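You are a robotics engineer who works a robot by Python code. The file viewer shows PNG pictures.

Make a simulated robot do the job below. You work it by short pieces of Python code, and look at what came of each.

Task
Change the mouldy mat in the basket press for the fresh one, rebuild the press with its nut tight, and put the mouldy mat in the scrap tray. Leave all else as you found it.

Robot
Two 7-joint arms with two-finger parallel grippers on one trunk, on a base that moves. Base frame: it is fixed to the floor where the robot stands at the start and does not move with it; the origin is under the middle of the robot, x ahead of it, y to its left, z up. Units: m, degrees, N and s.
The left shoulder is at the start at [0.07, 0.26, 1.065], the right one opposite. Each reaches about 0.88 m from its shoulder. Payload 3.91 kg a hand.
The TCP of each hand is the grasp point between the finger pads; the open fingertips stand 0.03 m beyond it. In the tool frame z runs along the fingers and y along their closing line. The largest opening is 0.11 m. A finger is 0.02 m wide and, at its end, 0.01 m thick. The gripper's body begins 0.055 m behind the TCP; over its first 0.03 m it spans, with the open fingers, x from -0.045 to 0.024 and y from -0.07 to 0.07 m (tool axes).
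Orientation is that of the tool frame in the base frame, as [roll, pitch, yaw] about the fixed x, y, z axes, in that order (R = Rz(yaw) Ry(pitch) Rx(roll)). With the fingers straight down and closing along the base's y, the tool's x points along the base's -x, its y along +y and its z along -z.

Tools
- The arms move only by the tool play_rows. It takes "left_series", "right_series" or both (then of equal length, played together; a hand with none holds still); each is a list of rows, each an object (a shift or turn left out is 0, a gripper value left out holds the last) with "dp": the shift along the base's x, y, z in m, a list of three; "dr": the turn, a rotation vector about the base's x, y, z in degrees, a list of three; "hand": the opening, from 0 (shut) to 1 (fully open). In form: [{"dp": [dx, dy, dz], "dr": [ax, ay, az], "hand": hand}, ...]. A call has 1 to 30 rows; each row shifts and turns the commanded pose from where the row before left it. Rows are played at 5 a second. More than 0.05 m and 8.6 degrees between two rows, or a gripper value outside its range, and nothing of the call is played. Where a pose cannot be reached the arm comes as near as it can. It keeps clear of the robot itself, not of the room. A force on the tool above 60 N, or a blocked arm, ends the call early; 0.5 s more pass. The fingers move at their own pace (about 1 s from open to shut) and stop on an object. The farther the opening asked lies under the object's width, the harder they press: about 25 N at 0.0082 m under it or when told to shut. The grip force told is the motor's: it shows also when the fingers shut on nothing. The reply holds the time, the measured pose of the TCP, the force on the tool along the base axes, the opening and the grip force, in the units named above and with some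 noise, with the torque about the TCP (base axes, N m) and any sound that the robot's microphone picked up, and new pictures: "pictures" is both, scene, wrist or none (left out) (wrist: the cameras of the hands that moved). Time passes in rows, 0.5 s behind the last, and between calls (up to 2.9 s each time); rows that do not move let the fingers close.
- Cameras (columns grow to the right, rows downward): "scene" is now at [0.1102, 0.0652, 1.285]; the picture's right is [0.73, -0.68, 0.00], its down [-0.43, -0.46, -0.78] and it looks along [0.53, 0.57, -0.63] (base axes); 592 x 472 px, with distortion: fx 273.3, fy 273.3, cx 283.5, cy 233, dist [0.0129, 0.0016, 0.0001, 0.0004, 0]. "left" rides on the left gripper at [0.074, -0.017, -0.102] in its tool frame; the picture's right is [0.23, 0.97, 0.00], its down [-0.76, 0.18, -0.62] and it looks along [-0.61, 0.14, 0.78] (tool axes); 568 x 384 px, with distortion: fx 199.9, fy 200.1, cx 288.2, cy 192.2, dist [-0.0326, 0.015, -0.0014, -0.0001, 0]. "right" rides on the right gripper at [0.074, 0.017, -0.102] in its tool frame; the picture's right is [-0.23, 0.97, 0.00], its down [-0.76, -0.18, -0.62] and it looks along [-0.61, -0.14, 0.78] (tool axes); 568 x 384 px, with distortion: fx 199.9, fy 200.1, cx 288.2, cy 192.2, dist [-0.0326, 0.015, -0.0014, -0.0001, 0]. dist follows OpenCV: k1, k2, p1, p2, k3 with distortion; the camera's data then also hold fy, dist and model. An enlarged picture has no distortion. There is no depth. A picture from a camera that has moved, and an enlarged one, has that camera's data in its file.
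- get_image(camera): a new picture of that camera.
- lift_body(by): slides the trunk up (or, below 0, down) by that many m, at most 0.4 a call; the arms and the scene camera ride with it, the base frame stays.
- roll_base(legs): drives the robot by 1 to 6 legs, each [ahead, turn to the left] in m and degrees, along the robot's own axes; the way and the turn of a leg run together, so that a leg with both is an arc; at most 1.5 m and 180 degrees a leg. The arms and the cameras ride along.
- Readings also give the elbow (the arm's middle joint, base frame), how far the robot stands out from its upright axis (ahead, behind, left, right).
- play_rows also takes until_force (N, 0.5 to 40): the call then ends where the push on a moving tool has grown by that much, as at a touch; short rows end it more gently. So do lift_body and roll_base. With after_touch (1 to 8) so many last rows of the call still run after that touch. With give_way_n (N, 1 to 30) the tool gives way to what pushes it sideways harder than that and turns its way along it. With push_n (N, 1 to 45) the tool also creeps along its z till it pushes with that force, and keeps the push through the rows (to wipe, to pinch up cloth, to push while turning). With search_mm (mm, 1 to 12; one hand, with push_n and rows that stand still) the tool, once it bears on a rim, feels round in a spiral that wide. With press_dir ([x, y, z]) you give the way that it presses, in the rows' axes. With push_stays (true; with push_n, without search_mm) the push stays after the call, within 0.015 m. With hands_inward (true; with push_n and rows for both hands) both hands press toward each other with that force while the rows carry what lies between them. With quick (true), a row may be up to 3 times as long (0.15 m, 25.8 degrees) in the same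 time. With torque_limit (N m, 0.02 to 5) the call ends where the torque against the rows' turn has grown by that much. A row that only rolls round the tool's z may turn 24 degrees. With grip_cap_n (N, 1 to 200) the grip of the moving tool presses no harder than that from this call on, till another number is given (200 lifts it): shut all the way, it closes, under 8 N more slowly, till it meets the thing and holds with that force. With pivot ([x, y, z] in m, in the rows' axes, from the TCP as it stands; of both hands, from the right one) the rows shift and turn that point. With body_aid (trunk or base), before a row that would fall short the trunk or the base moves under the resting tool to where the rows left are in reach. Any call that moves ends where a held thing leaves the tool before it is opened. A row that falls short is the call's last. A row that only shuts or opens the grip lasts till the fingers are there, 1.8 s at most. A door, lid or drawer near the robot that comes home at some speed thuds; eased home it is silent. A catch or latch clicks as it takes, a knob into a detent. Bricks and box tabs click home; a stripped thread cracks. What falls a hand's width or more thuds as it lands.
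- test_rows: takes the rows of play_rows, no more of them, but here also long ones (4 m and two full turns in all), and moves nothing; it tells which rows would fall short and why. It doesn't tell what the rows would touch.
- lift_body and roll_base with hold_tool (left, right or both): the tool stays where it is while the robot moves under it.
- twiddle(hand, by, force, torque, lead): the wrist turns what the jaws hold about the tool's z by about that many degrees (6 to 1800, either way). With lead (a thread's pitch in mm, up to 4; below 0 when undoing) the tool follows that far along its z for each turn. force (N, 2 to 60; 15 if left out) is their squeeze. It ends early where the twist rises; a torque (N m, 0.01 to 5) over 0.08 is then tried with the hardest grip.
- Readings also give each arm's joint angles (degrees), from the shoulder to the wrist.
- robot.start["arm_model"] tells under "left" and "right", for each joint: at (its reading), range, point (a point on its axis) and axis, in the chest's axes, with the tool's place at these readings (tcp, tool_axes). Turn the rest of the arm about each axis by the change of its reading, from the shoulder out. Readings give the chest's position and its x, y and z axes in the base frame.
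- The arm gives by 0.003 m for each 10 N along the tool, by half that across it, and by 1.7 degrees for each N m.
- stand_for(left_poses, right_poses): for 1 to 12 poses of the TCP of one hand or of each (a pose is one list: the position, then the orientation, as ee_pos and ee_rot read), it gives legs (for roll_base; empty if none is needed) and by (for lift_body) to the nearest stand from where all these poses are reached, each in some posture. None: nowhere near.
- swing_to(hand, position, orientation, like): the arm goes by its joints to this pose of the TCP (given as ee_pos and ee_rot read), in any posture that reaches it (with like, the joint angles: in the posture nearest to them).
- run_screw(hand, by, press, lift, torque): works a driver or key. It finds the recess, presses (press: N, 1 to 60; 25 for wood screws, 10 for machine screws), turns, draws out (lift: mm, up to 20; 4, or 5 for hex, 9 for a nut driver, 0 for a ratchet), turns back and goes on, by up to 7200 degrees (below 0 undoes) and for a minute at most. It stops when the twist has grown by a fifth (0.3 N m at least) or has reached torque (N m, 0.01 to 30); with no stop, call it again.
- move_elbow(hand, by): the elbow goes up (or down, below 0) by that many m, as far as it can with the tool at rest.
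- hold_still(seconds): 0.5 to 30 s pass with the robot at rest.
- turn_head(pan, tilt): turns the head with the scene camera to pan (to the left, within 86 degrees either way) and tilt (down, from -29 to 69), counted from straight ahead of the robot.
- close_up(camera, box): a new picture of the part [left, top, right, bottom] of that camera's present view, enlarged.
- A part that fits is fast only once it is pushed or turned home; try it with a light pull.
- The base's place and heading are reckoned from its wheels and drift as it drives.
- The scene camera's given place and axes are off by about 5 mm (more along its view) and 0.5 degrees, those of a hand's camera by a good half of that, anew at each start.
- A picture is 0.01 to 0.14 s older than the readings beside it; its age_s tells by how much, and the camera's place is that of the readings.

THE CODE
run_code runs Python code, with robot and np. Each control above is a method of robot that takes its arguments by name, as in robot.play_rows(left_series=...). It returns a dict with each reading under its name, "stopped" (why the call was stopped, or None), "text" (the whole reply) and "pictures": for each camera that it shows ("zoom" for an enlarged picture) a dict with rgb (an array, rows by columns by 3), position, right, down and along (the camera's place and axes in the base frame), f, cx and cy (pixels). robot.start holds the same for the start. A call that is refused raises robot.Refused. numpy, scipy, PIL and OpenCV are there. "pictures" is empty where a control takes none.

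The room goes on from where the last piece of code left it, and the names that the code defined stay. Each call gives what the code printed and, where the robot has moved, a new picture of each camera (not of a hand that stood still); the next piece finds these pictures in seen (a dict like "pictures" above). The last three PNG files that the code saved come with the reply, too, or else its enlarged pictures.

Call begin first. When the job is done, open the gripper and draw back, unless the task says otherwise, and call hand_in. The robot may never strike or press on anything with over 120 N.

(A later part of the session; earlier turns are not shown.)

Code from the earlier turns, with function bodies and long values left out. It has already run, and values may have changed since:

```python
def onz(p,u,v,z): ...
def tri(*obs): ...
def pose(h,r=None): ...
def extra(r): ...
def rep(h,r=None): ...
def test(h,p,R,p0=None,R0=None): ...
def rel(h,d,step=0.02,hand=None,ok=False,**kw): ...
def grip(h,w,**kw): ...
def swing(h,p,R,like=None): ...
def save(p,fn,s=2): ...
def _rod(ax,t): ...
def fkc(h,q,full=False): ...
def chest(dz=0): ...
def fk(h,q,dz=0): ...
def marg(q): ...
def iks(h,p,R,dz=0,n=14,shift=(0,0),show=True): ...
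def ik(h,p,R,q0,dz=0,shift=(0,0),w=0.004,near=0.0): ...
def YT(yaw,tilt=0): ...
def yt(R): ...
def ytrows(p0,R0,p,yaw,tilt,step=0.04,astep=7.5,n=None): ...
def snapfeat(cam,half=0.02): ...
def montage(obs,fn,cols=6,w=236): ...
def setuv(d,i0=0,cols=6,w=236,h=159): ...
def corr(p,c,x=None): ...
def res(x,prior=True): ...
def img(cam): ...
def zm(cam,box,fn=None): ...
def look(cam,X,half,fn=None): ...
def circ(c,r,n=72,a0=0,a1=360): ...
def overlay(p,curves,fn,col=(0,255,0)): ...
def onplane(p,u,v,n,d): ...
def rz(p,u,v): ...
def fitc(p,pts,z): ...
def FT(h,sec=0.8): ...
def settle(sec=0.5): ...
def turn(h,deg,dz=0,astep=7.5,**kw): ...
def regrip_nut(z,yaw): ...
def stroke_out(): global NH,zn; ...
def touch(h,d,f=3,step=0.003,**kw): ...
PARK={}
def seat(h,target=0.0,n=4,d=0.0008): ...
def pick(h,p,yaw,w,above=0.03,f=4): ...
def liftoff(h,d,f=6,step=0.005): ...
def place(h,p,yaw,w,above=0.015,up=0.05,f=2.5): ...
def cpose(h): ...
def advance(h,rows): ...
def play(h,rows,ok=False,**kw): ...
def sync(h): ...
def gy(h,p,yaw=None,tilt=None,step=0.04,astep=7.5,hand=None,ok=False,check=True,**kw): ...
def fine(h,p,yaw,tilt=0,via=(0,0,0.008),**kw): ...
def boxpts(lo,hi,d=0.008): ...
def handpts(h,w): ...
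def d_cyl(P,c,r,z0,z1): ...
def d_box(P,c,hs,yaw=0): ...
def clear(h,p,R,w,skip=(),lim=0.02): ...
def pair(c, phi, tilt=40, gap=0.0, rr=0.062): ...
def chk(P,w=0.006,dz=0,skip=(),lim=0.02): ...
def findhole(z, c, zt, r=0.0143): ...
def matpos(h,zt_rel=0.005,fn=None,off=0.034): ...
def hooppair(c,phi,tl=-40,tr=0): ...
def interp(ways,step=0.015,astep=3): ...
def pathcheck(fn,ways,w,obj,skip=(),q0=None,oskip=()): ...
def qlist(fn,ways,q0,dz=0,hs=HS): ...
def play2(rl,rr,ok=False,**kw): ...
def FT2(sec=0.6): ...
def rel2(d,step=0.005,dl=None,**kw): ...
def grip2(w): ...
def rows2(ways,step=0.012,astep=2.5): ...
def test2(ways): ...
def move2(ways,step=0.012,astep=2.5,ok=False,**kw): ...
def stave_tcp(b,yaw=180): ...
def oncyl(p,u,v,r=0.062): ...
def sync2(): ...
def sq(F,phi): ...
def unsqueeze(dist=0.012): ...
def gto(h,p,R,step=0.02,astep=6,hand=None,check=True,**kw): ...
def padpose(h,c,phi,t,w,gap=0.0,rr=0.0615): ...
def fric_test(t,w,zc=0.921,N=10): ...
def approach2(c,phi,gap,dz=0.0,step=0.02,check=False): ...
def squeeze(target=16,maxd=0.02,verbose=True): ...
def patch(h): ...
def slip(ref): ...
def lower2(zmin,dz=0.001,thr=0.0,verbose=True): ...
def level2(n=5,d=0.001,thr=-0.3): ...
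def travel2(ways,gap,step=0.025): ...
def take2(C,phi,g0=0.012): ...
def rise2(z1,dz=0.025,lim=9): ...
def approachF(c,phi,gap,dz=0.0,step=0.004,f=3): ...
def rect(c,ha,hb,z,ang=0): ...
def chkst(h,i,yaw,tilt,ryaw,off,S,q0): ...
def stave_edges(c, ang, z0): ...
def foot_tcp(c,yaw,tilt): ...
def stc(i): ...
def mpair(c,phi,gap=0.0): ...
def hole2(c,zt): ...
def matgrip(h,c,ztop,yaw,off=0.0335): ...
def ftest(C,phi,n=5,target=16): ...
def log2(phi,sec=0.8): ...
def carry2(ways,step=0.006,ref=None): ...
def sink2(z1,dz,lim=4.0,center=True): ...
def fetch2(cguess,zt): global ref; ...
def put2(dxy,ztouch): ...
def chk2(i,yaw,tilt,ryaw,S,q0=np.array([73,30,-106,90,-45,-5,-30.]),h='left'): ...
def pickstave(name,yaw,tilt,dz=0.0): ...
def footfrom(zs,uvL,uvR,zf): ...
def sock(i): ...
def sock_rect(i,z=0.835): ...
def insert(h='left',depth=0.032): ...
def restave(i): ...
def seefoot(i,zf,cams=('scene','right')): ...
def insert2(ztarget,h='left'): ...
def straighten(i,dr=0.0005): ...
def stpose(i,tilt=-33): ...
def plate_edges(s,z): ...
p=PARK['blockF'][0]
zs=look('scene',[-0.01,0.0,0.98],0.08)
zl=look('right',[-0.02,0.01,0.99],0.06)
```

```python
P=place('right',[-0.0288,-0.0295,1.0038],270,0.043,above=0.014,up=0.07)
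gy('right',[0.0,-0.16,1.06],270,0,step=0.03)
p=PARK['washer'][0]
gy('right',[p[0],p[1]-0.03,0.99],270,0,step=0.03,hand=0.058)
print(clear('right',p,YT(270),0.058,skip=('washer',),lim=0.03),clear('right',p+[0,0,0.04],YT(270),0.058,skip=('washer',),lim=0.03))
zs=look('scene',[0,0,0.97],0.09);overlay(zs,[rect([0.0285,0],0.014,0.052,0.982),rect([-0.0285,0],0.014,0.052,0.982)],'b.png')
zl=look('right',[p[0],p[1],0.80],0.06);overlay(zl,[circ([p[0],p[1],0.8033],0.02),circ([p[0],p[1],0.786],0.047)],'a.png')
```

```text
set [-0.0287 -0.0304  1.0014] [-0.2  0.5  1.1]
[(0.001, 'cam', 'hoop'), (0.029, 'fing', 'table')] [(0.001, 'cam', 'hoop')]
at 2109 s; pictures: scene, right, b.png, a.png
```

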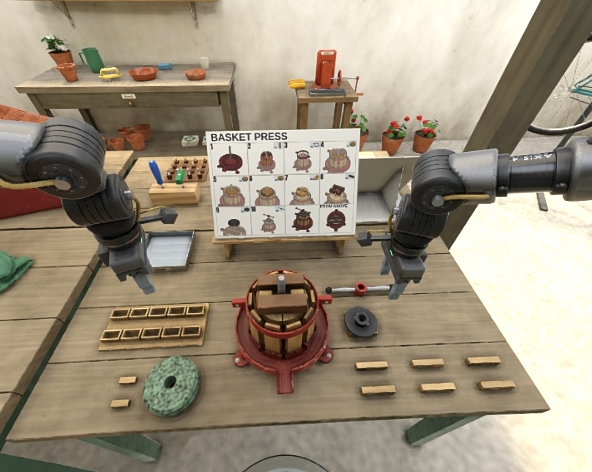

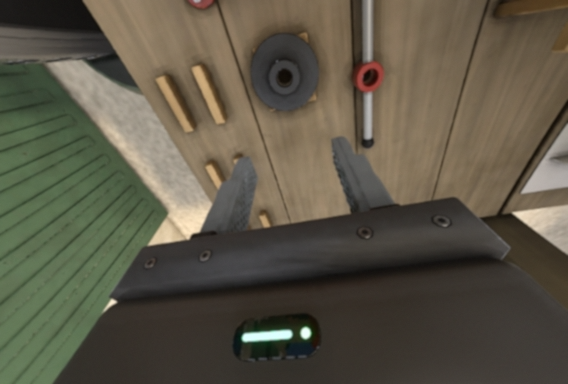

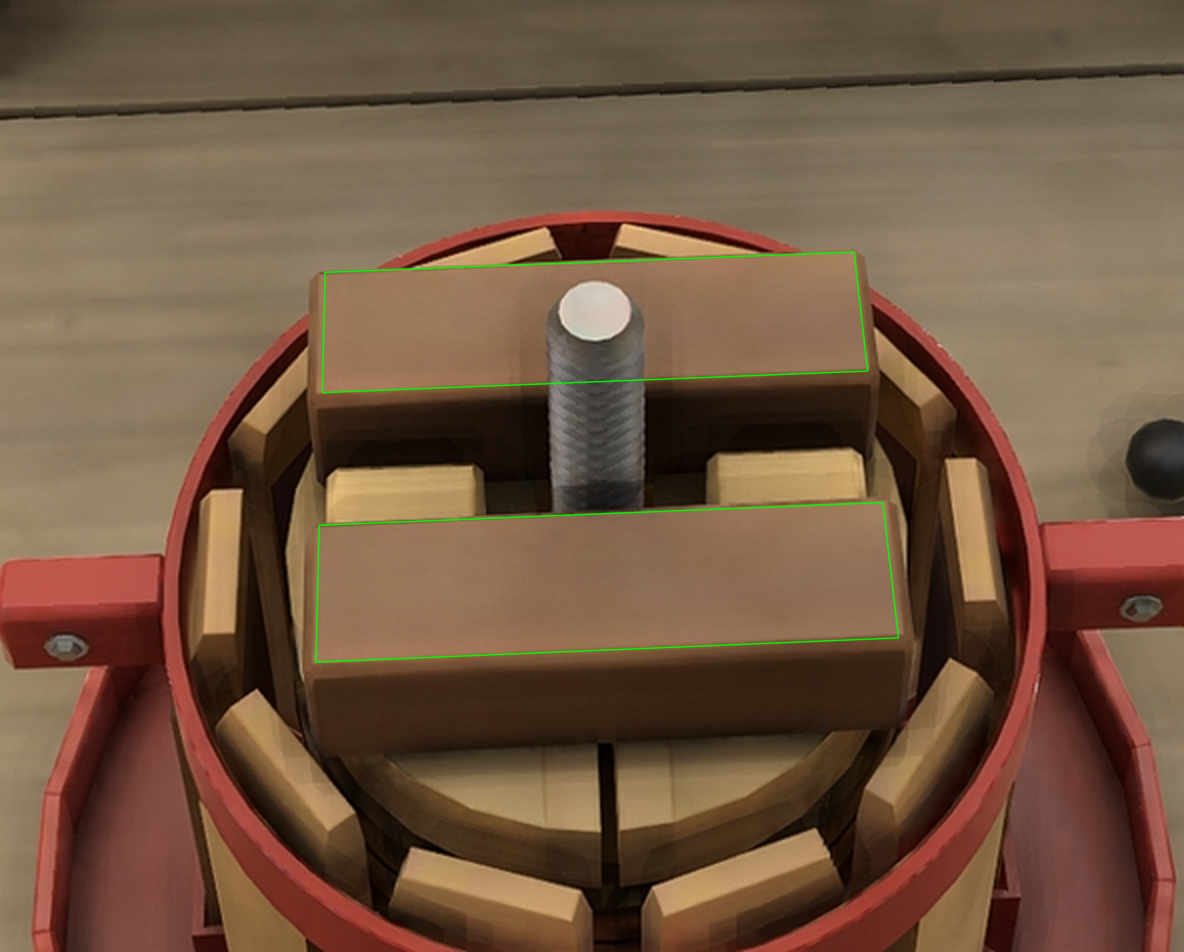

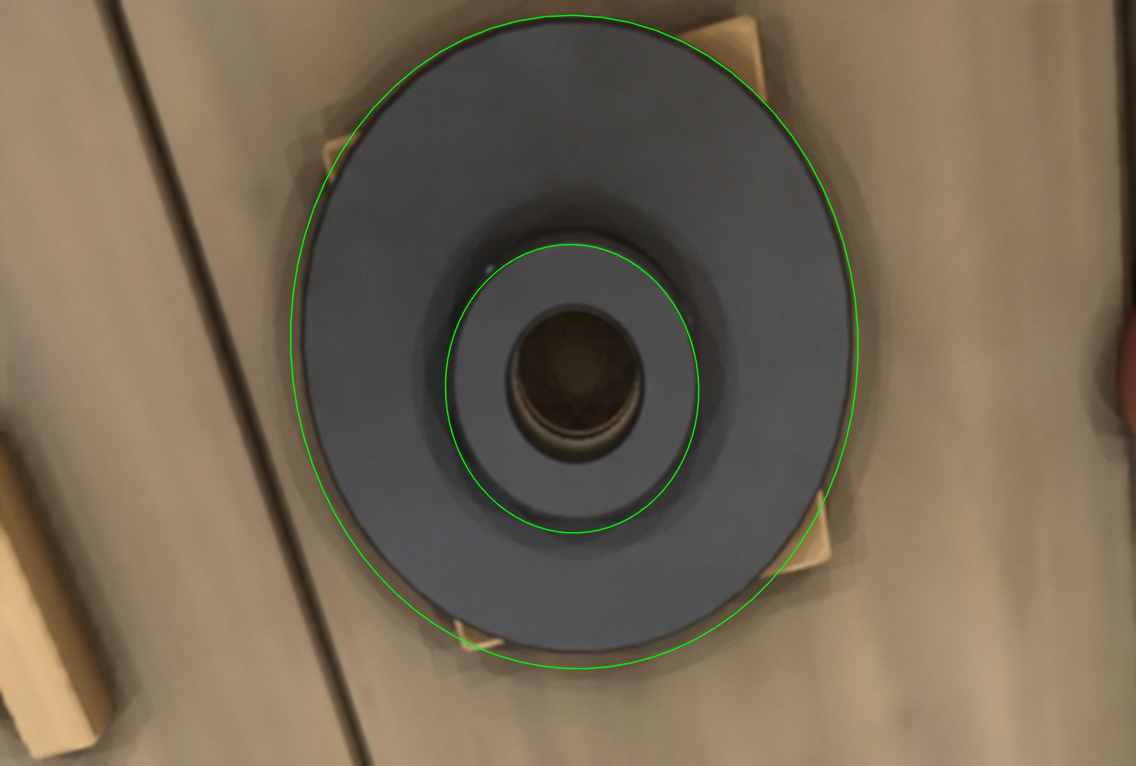

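```python
p=np.array([0.0143,-0.2235,0.8186])
print(clear('right',p,YT(210),0.058,skip=('washer',),lim=0.035))
gy('right',[p[0],p[1],0.97],210,0,step=0.03)
pick('right',p,210,0.058)
liftoff('right',0.03)
gy('right',[0.014,-0.22,1.0],210,0,step=0.025)
gy('right',[0.01,-0.12,1.09],210,0,step=0.025)
gy('right',[0,0,1.09],210,0,step=0.02)
fine('right',[0,0,1.075],210,0);settle()
zs=look('scene',[0,0,1.03],0.06);overlay(zs,[circ([0,0,1.0597],0.019),circ([0,0,1.042],0.045),circ([0,0,1.034],0.045)],'b.png')
zl=look('right',[0,0,1.05],0.05);overlay(zl,[circ([0,0,1.0597],0.019),circ([0,0,1.0597],0.0107),circ([0,0,1.042],0.045)],'a.png')
```

```text
[(0.026, 'body', 'hoop'), (0.029, 'fing', 'table')]
picked [ 0.0142 -0.2231  0.8178] open 0.0392 [0.3 0.2 0.9] [0.16 0.12 0.01]
lifted [-0.   0.2 -4.2] [-0.01 -0.02  0.02] 0.0392
at 2132 s; pictures: scene, right, b.png, a.png
```

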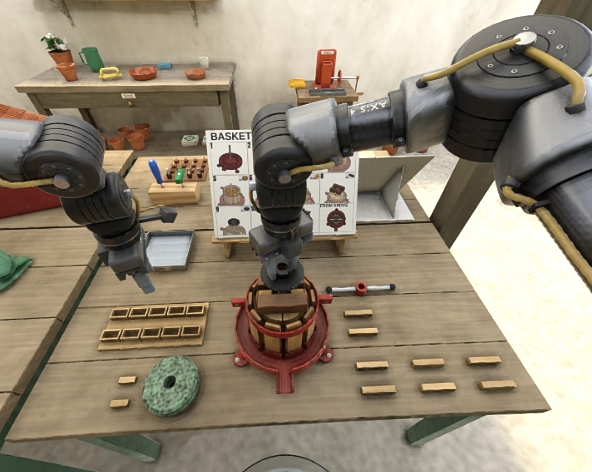

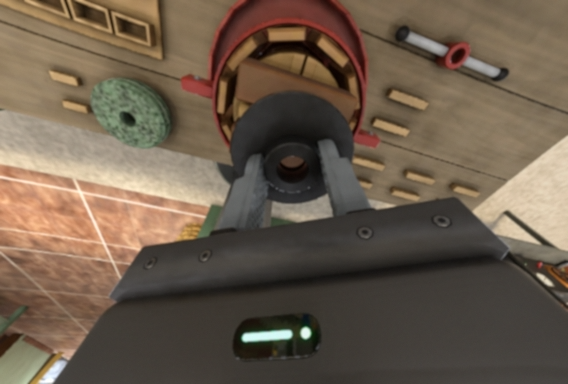

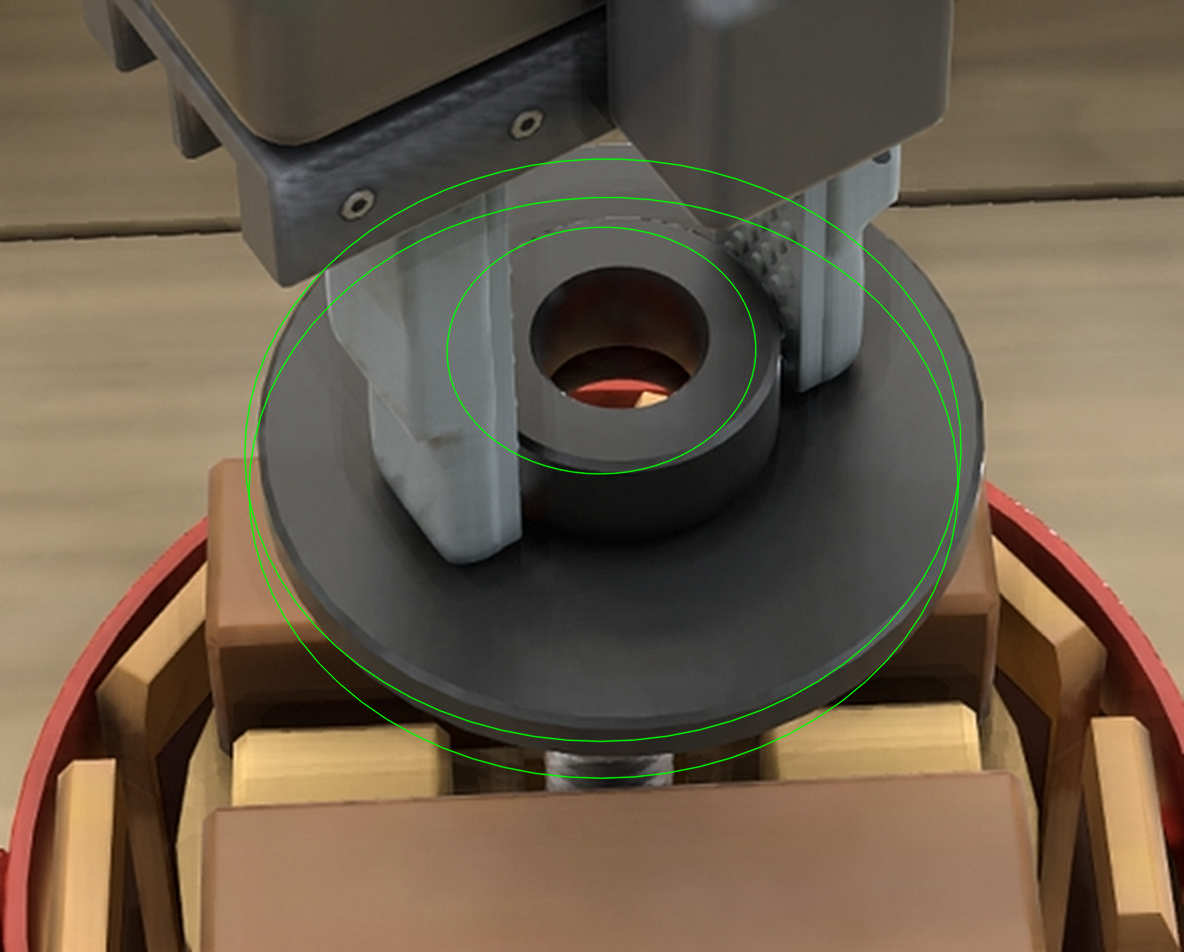

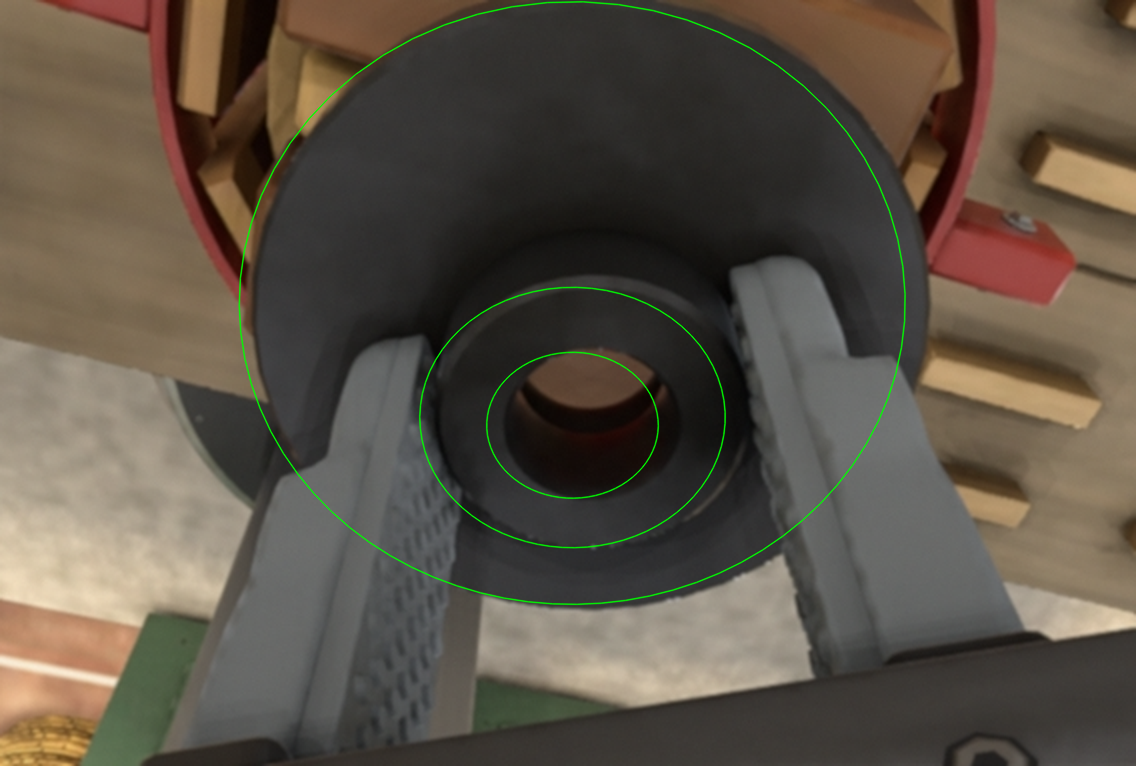

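```python
X,e=tri((zs,620,337),(zl,593,421));print(X,e,pose('right')[0])
rel('right',[-X[0],-X[1],-0.005],step=0.002);settle()
zs=look('scene',[0,0,1.03],0.06);overlay(zs,[circ([0,0,X[2]-0.005],0.0107)],'b.png')
p0=cpose('right')[0]
r=touch('right',[0,0,-0.054],f=3,step=0.003)
print(r['stopped'],pose('right')[0],FT('right',.6))
```

```text
[ 0.0016 -0.0023  1.0594] [0.0001, 0.0001] [ 0.002  -0.0011  1.0753]
stopped in row 10 (right hand): the force on the tool changed by as much as was asked; the commanded pose now lies on the row's line, as far along as the tool got [-0.0006  0.0018  1.0473] (array([ 0.948 , -0.6335, -4.8   ]), array([-0.0095,  0.0032,  0.04  ]))
at 2136 s; pictures: scene, right, b.png
```

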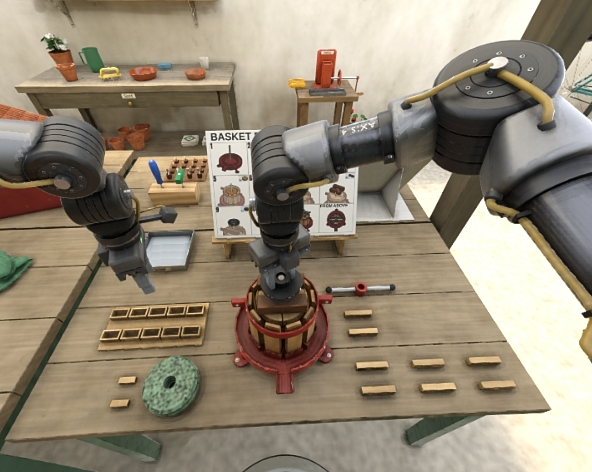

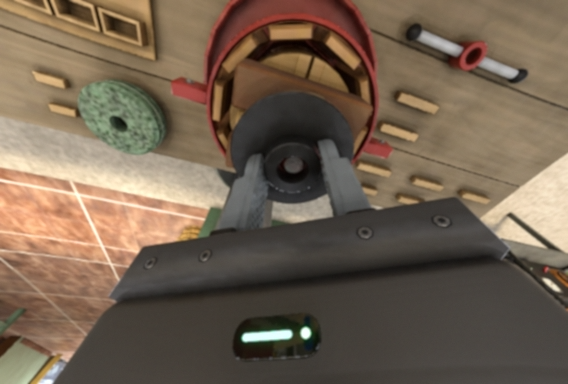

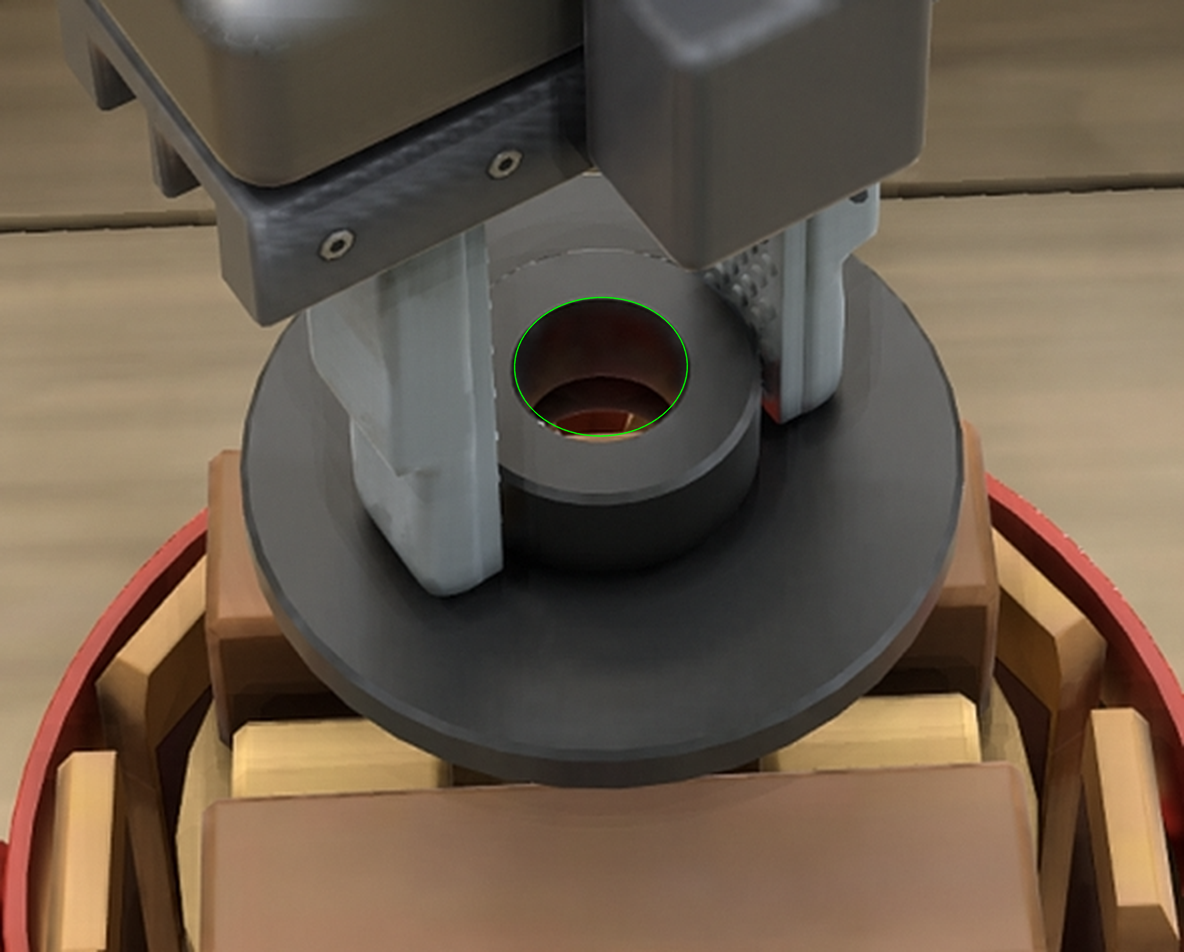

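```python
zs=look('scene',[0,0,1.02],0.04);overlay(zs,[circ([0,0,1.0315],0.0107),circ([0,0,1.025],0.0065)],'b.png')
for k in range(4):
    z=cpose('right')[0][2]
    r=touch('right',[0,0,1.017-z],f=3.5,step=0.002);F,T=FT('right',.6);P=pose('right')[0]
    print(bool(r['stopped']),P,F.round(1),T.round(2))
    if P[2]<1.026: break
    if np.hypot(*F[:2])>1: rel('right',[*(F[:2]/np.hypot(*F[:2])*0.0006),0])
print(seat('right'),pose('right')[0])
zs=look('scene',[0,0,1.0],0.07,'a.png')
```

```text
True [ 0.0003 -0.      1.0233] [ 0.7 -0.2 -3.2] [-0.02 -0.06  0.01]
[-0.4742  0.1587  0.8   ] [0.     0.0001 1.0233]
at 2143 s; pictures: scene, right, b.png, a.png
```

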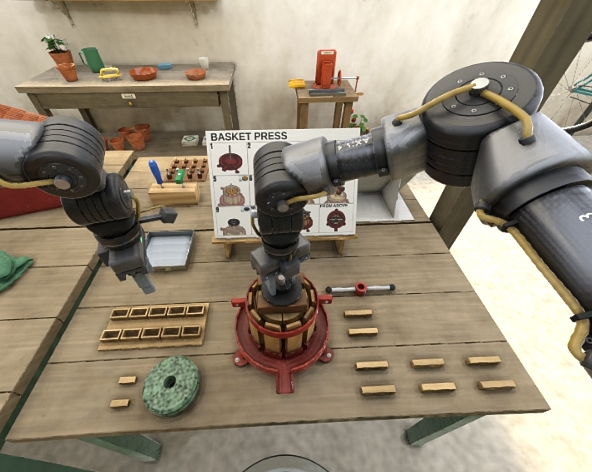

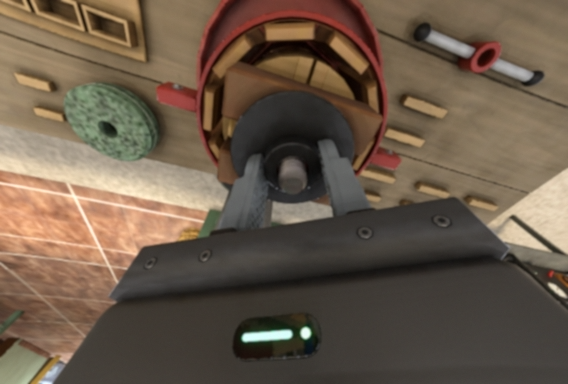

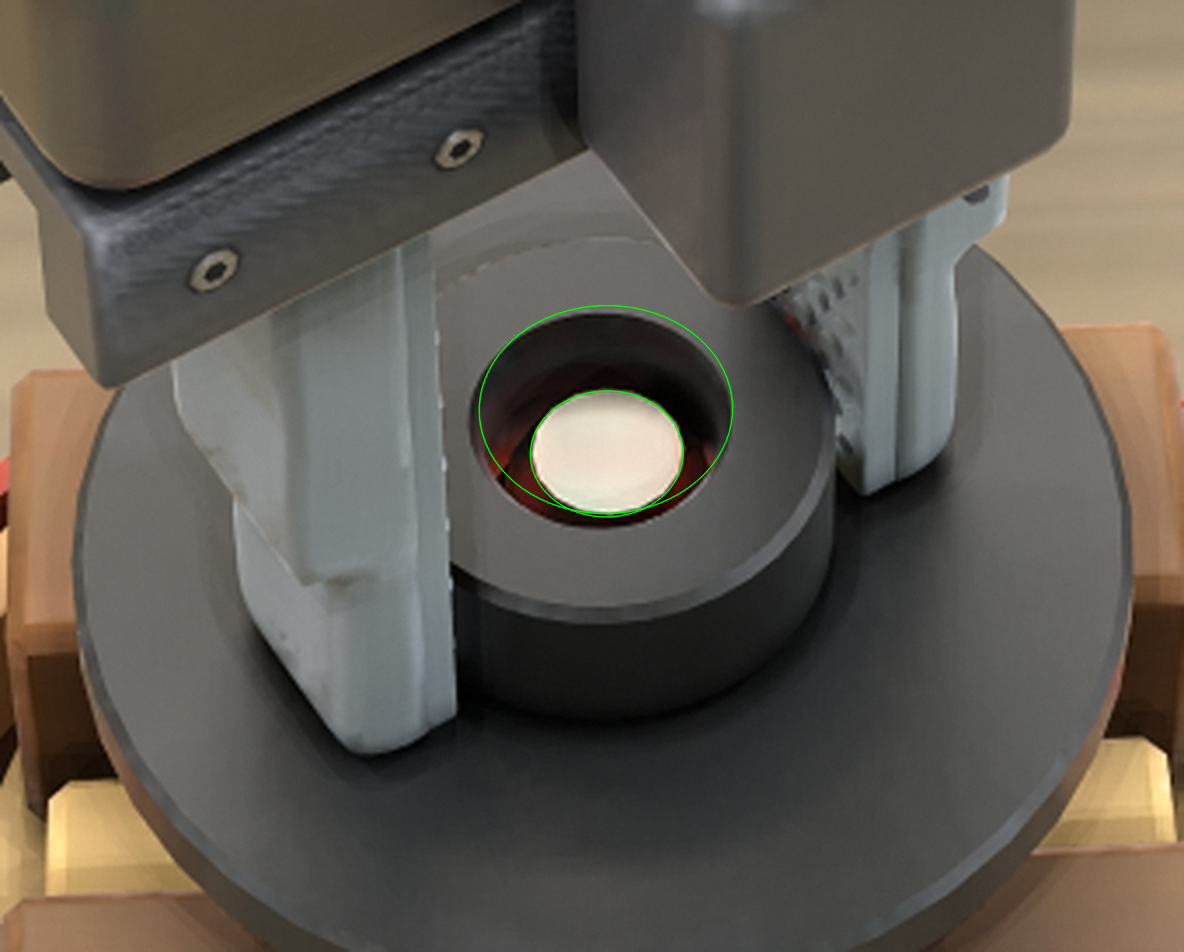

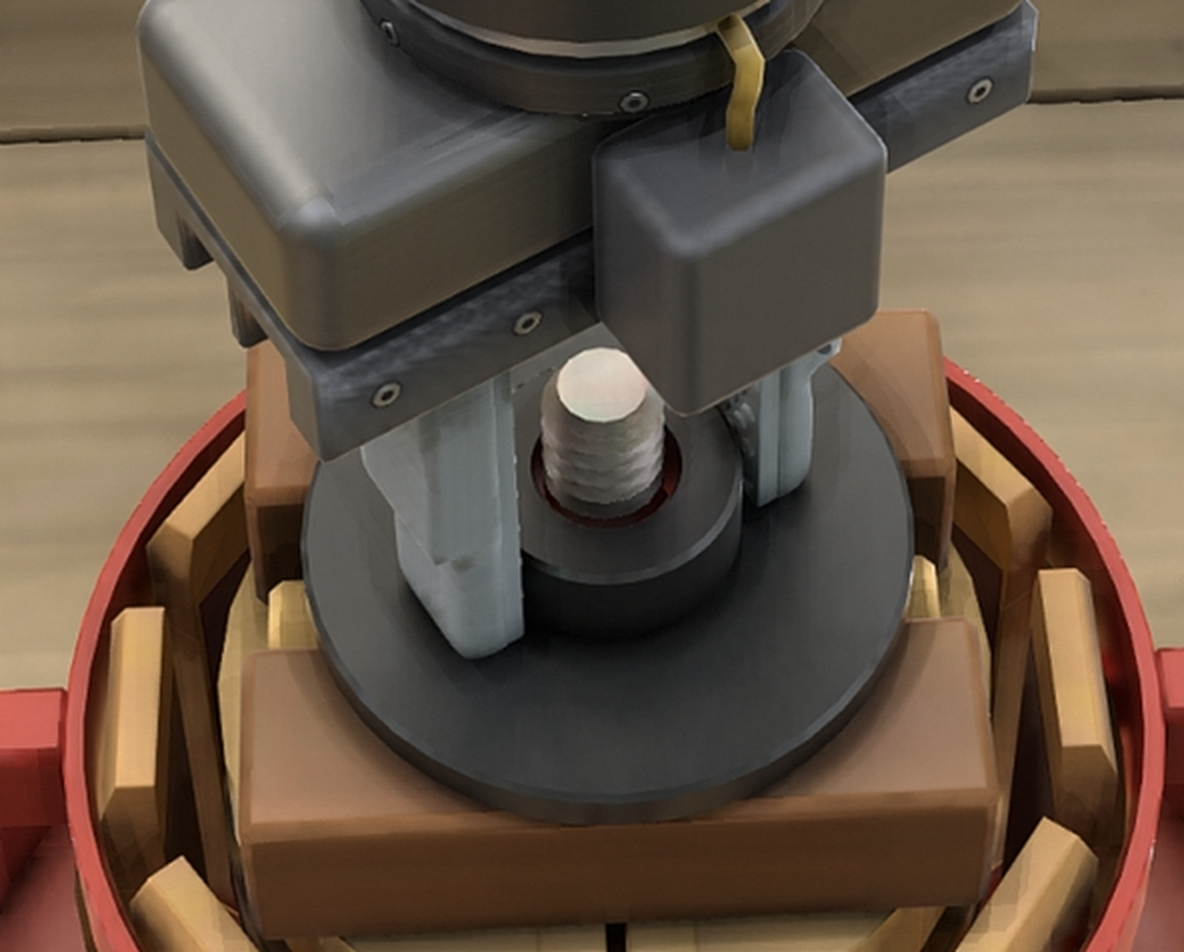

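```python
grip('right',0.058);rel('right',[0,0,0.06],step=0.012)
p=PARK['nut'][0]
print(clear('right',p,YT(270),0.052,skip=('nut','washer'),lim=0.035))
gy('right',[0.05,-0.2,1.05],250,0,step=0.03,hand=0.052)
gy('right',p+[0,0,0.12],270,0,step=0.03)
fine('right',p+[0,0,0.04],270,0)
zs=look('scene',[0,0,0.98],0.09,'b.png')
zl=look('right',[p[0],p[1],0.78],0.05);overlay(zl,[circ([p[0],p[1],0.789],0.017),circ([p[0],p[1],0.789],0.01)],'a.png')
```

```text
[(-0.0, 'fing', 'table')]
at 2154 s; pictures: scene, right, b.png, a.png
```

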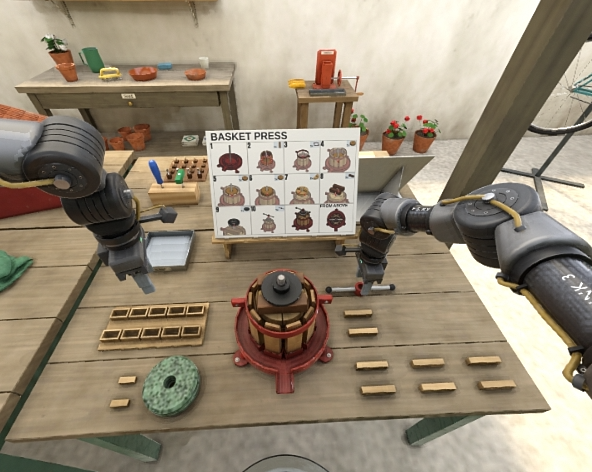

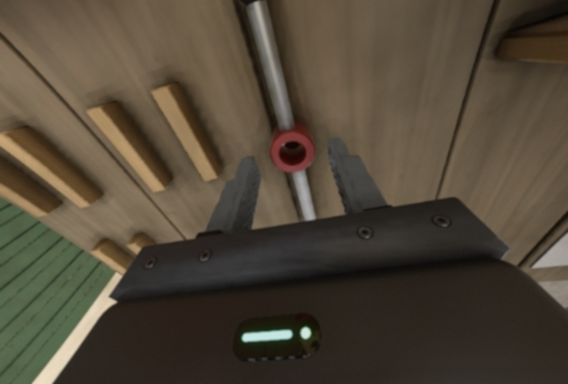

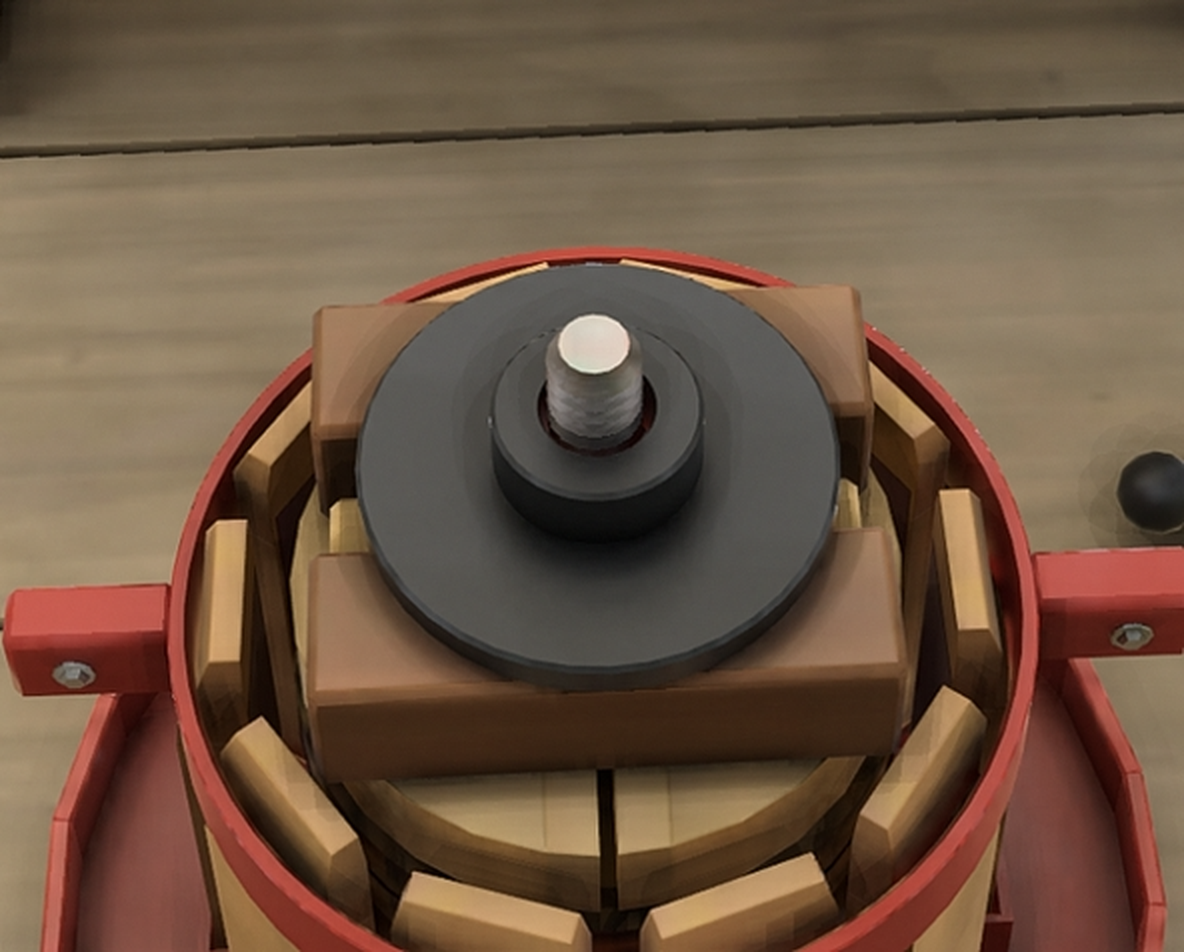

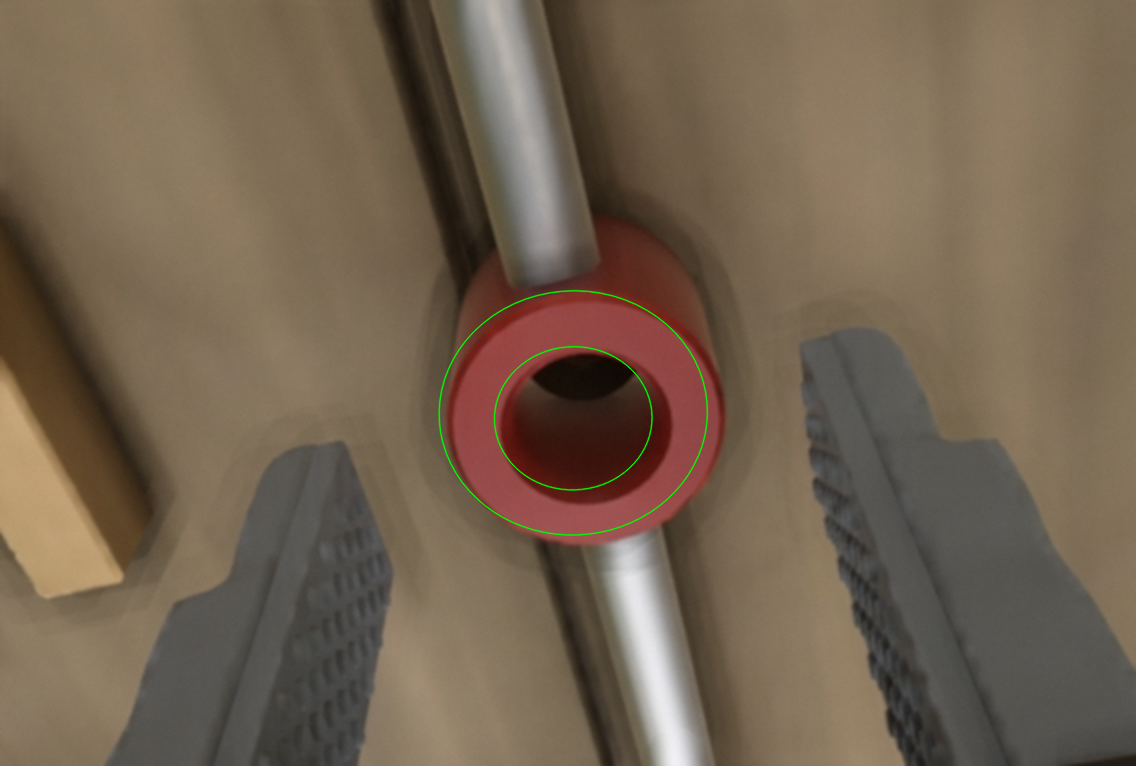

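```python
c=onz(zl,586,427,0.789);print(c)
pick('right',[c[0],c[1],0.7925],270,0.052)
liftoff('right',0.03)
gy('right',[0.10,-0.27,0.95],270,0,step=0.025)
gy('right',[0.06,-0.24,1.085],270,0,step=0.025)
gy('right',[0,0,1.085],270,0,step=0.02)
fine('right',[0,0,1.066],270,0);settle();rep('right')
zs=look('scene',[0,0,1.04],0.04);overlay(zs,[circ([0,0,1.0625],0.0107),circ([0,0,1.0325],0.017),circ([0,0,1.025],0.0065)],'b.png')
zl=look('right',[0,0,1.05],0.035);overlay(zl,[circ([0,0,1.0625],0.0107),circ([0,0,1.0625],0.017)],'a.png')
```

```text
[ 0.1256 -0.2504  0.789 ]
picked [ 0.1264 -0.2503  0.7921] open 0.0343 [-0.9  0.8 -0.6] [ 0.03  0.02 -0.01]
lifted [ 0.2  0.3 -3.2] [0.01 0.01 0.02] 0.0343
right p [ 0.0001 -0.0009  1.0652] z [ 0.003 -0.004 -1.   ] y [ 1.    -0.003  0.003] F [ 0.   0.1 -3.5] T [-0.01  0.04  0.  ] open 0.0343 grip 24.9 q [108.2, -2.9, -110.3, 93.1, -68.0, 16.8, -86.3]
at 2174 s; pictures: scene, right, b.png, a.png
```

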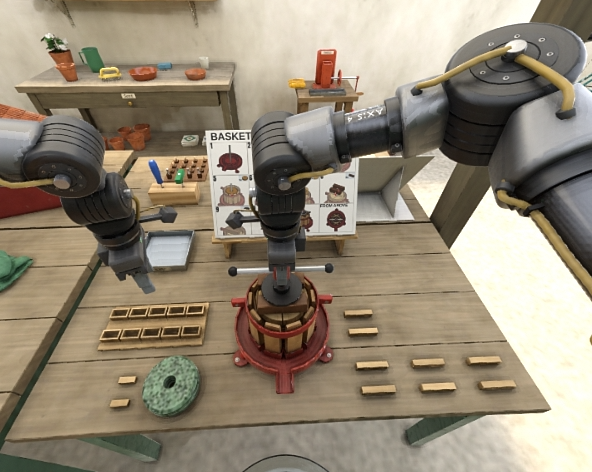

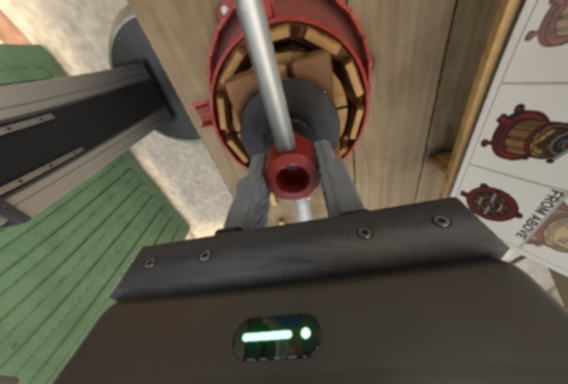

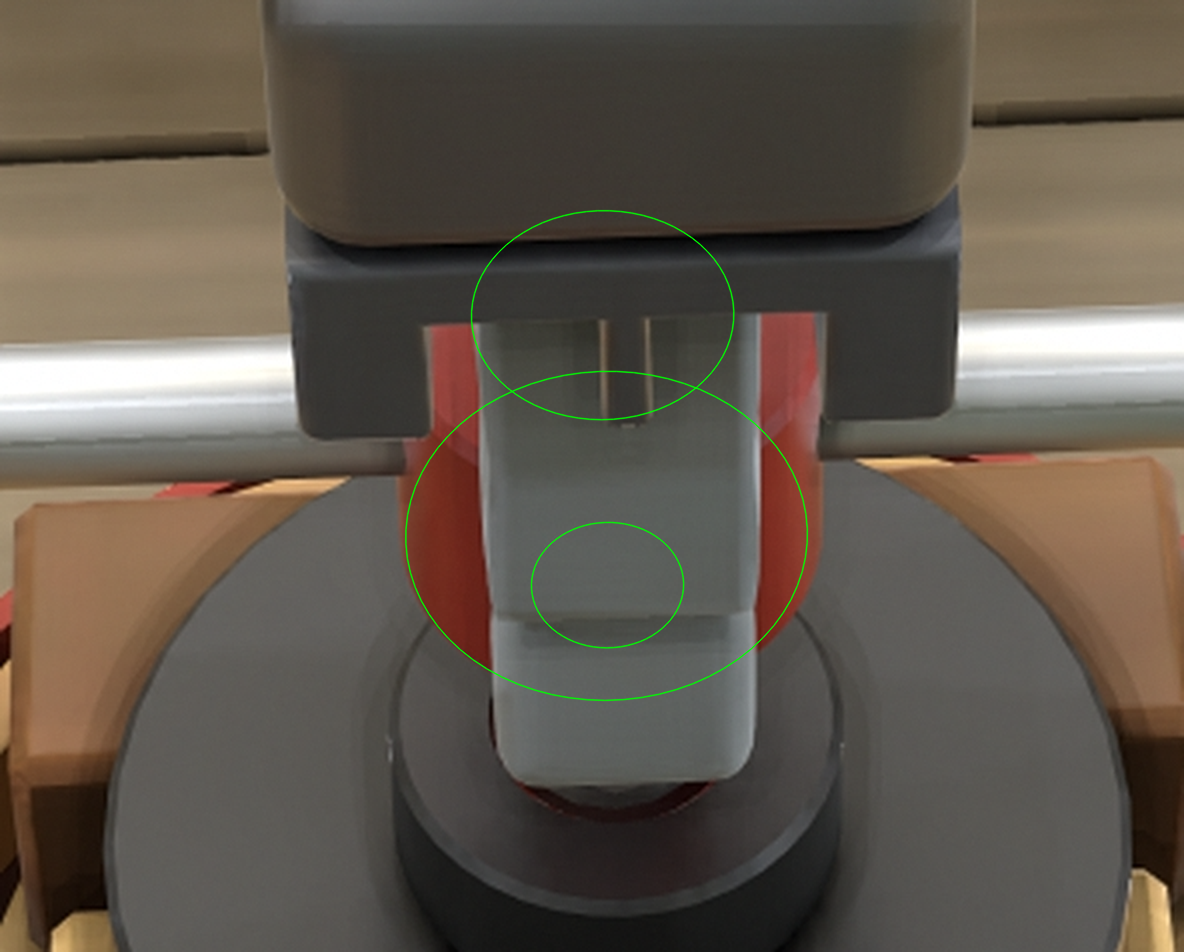

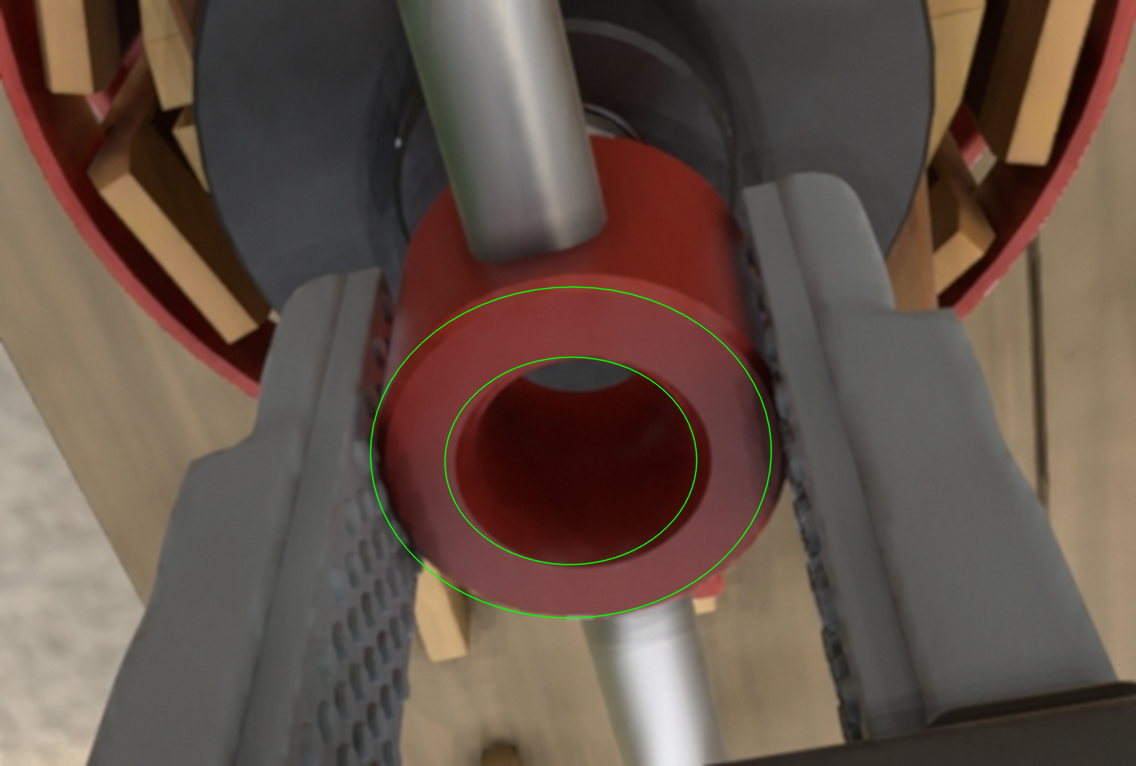

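```python
import inspect
print(pose('right'), pose('left'))
```

```text
(array([ 0.0001, -0.0009,  1.0652]), array([[ 0.0035,  1.    ,  0.0035],
       [ 1.    , -0.0035, -0.0035],
       [-0.0035,  0.0035, -1.    ]])) (array([0.001 , 0.2794, 1.0602]), array([[ 0.3453, -0.9385,  0.0016],
       [-0.9385, -0.3453,  0.0006],
       [ 0.    , -0.0017, -1.    ]]))
at 2174 s; pictures: none, as the robot has not moved
```

```python
print(cpose('right')[0])
settle();sync('right')
print(pose('right')[0])
F0,T0=FT('right',1.5);print(F0,T0)
gy('right',[-0.001,0.0003,1.064],270,0,check=False);settle();rep('right')
z1=look('left',[0,0,1.03],0.035,'n1.png')
z2=look('right',[0,0,1.03],0.05,'n2.png')
z3=look('scene',[0,0,1.03],0.05,'n3.png')
```

```text
[-0.     0.     1.066]
[ 0.0001 -0.0009  1.0652]
[-0.3159  0.3166 -3.    ] [0.0127 0.0063 0.02  ]
right p [-0.0009  0.0015  1.0642] z [-0.003  0.002 -1.   ] y [ 1.     0.003 -0.003] F [ 0.4  0.1 -3.1] T [0.   0.01 0.  ] open 0.0343 grip 25.4 q [107.9, -2.8, -110.3, 93.2, -67.7, 16.8, -86.5]
at 2177 s; pictures: scene, n1.png, n2.png, n3.png
```

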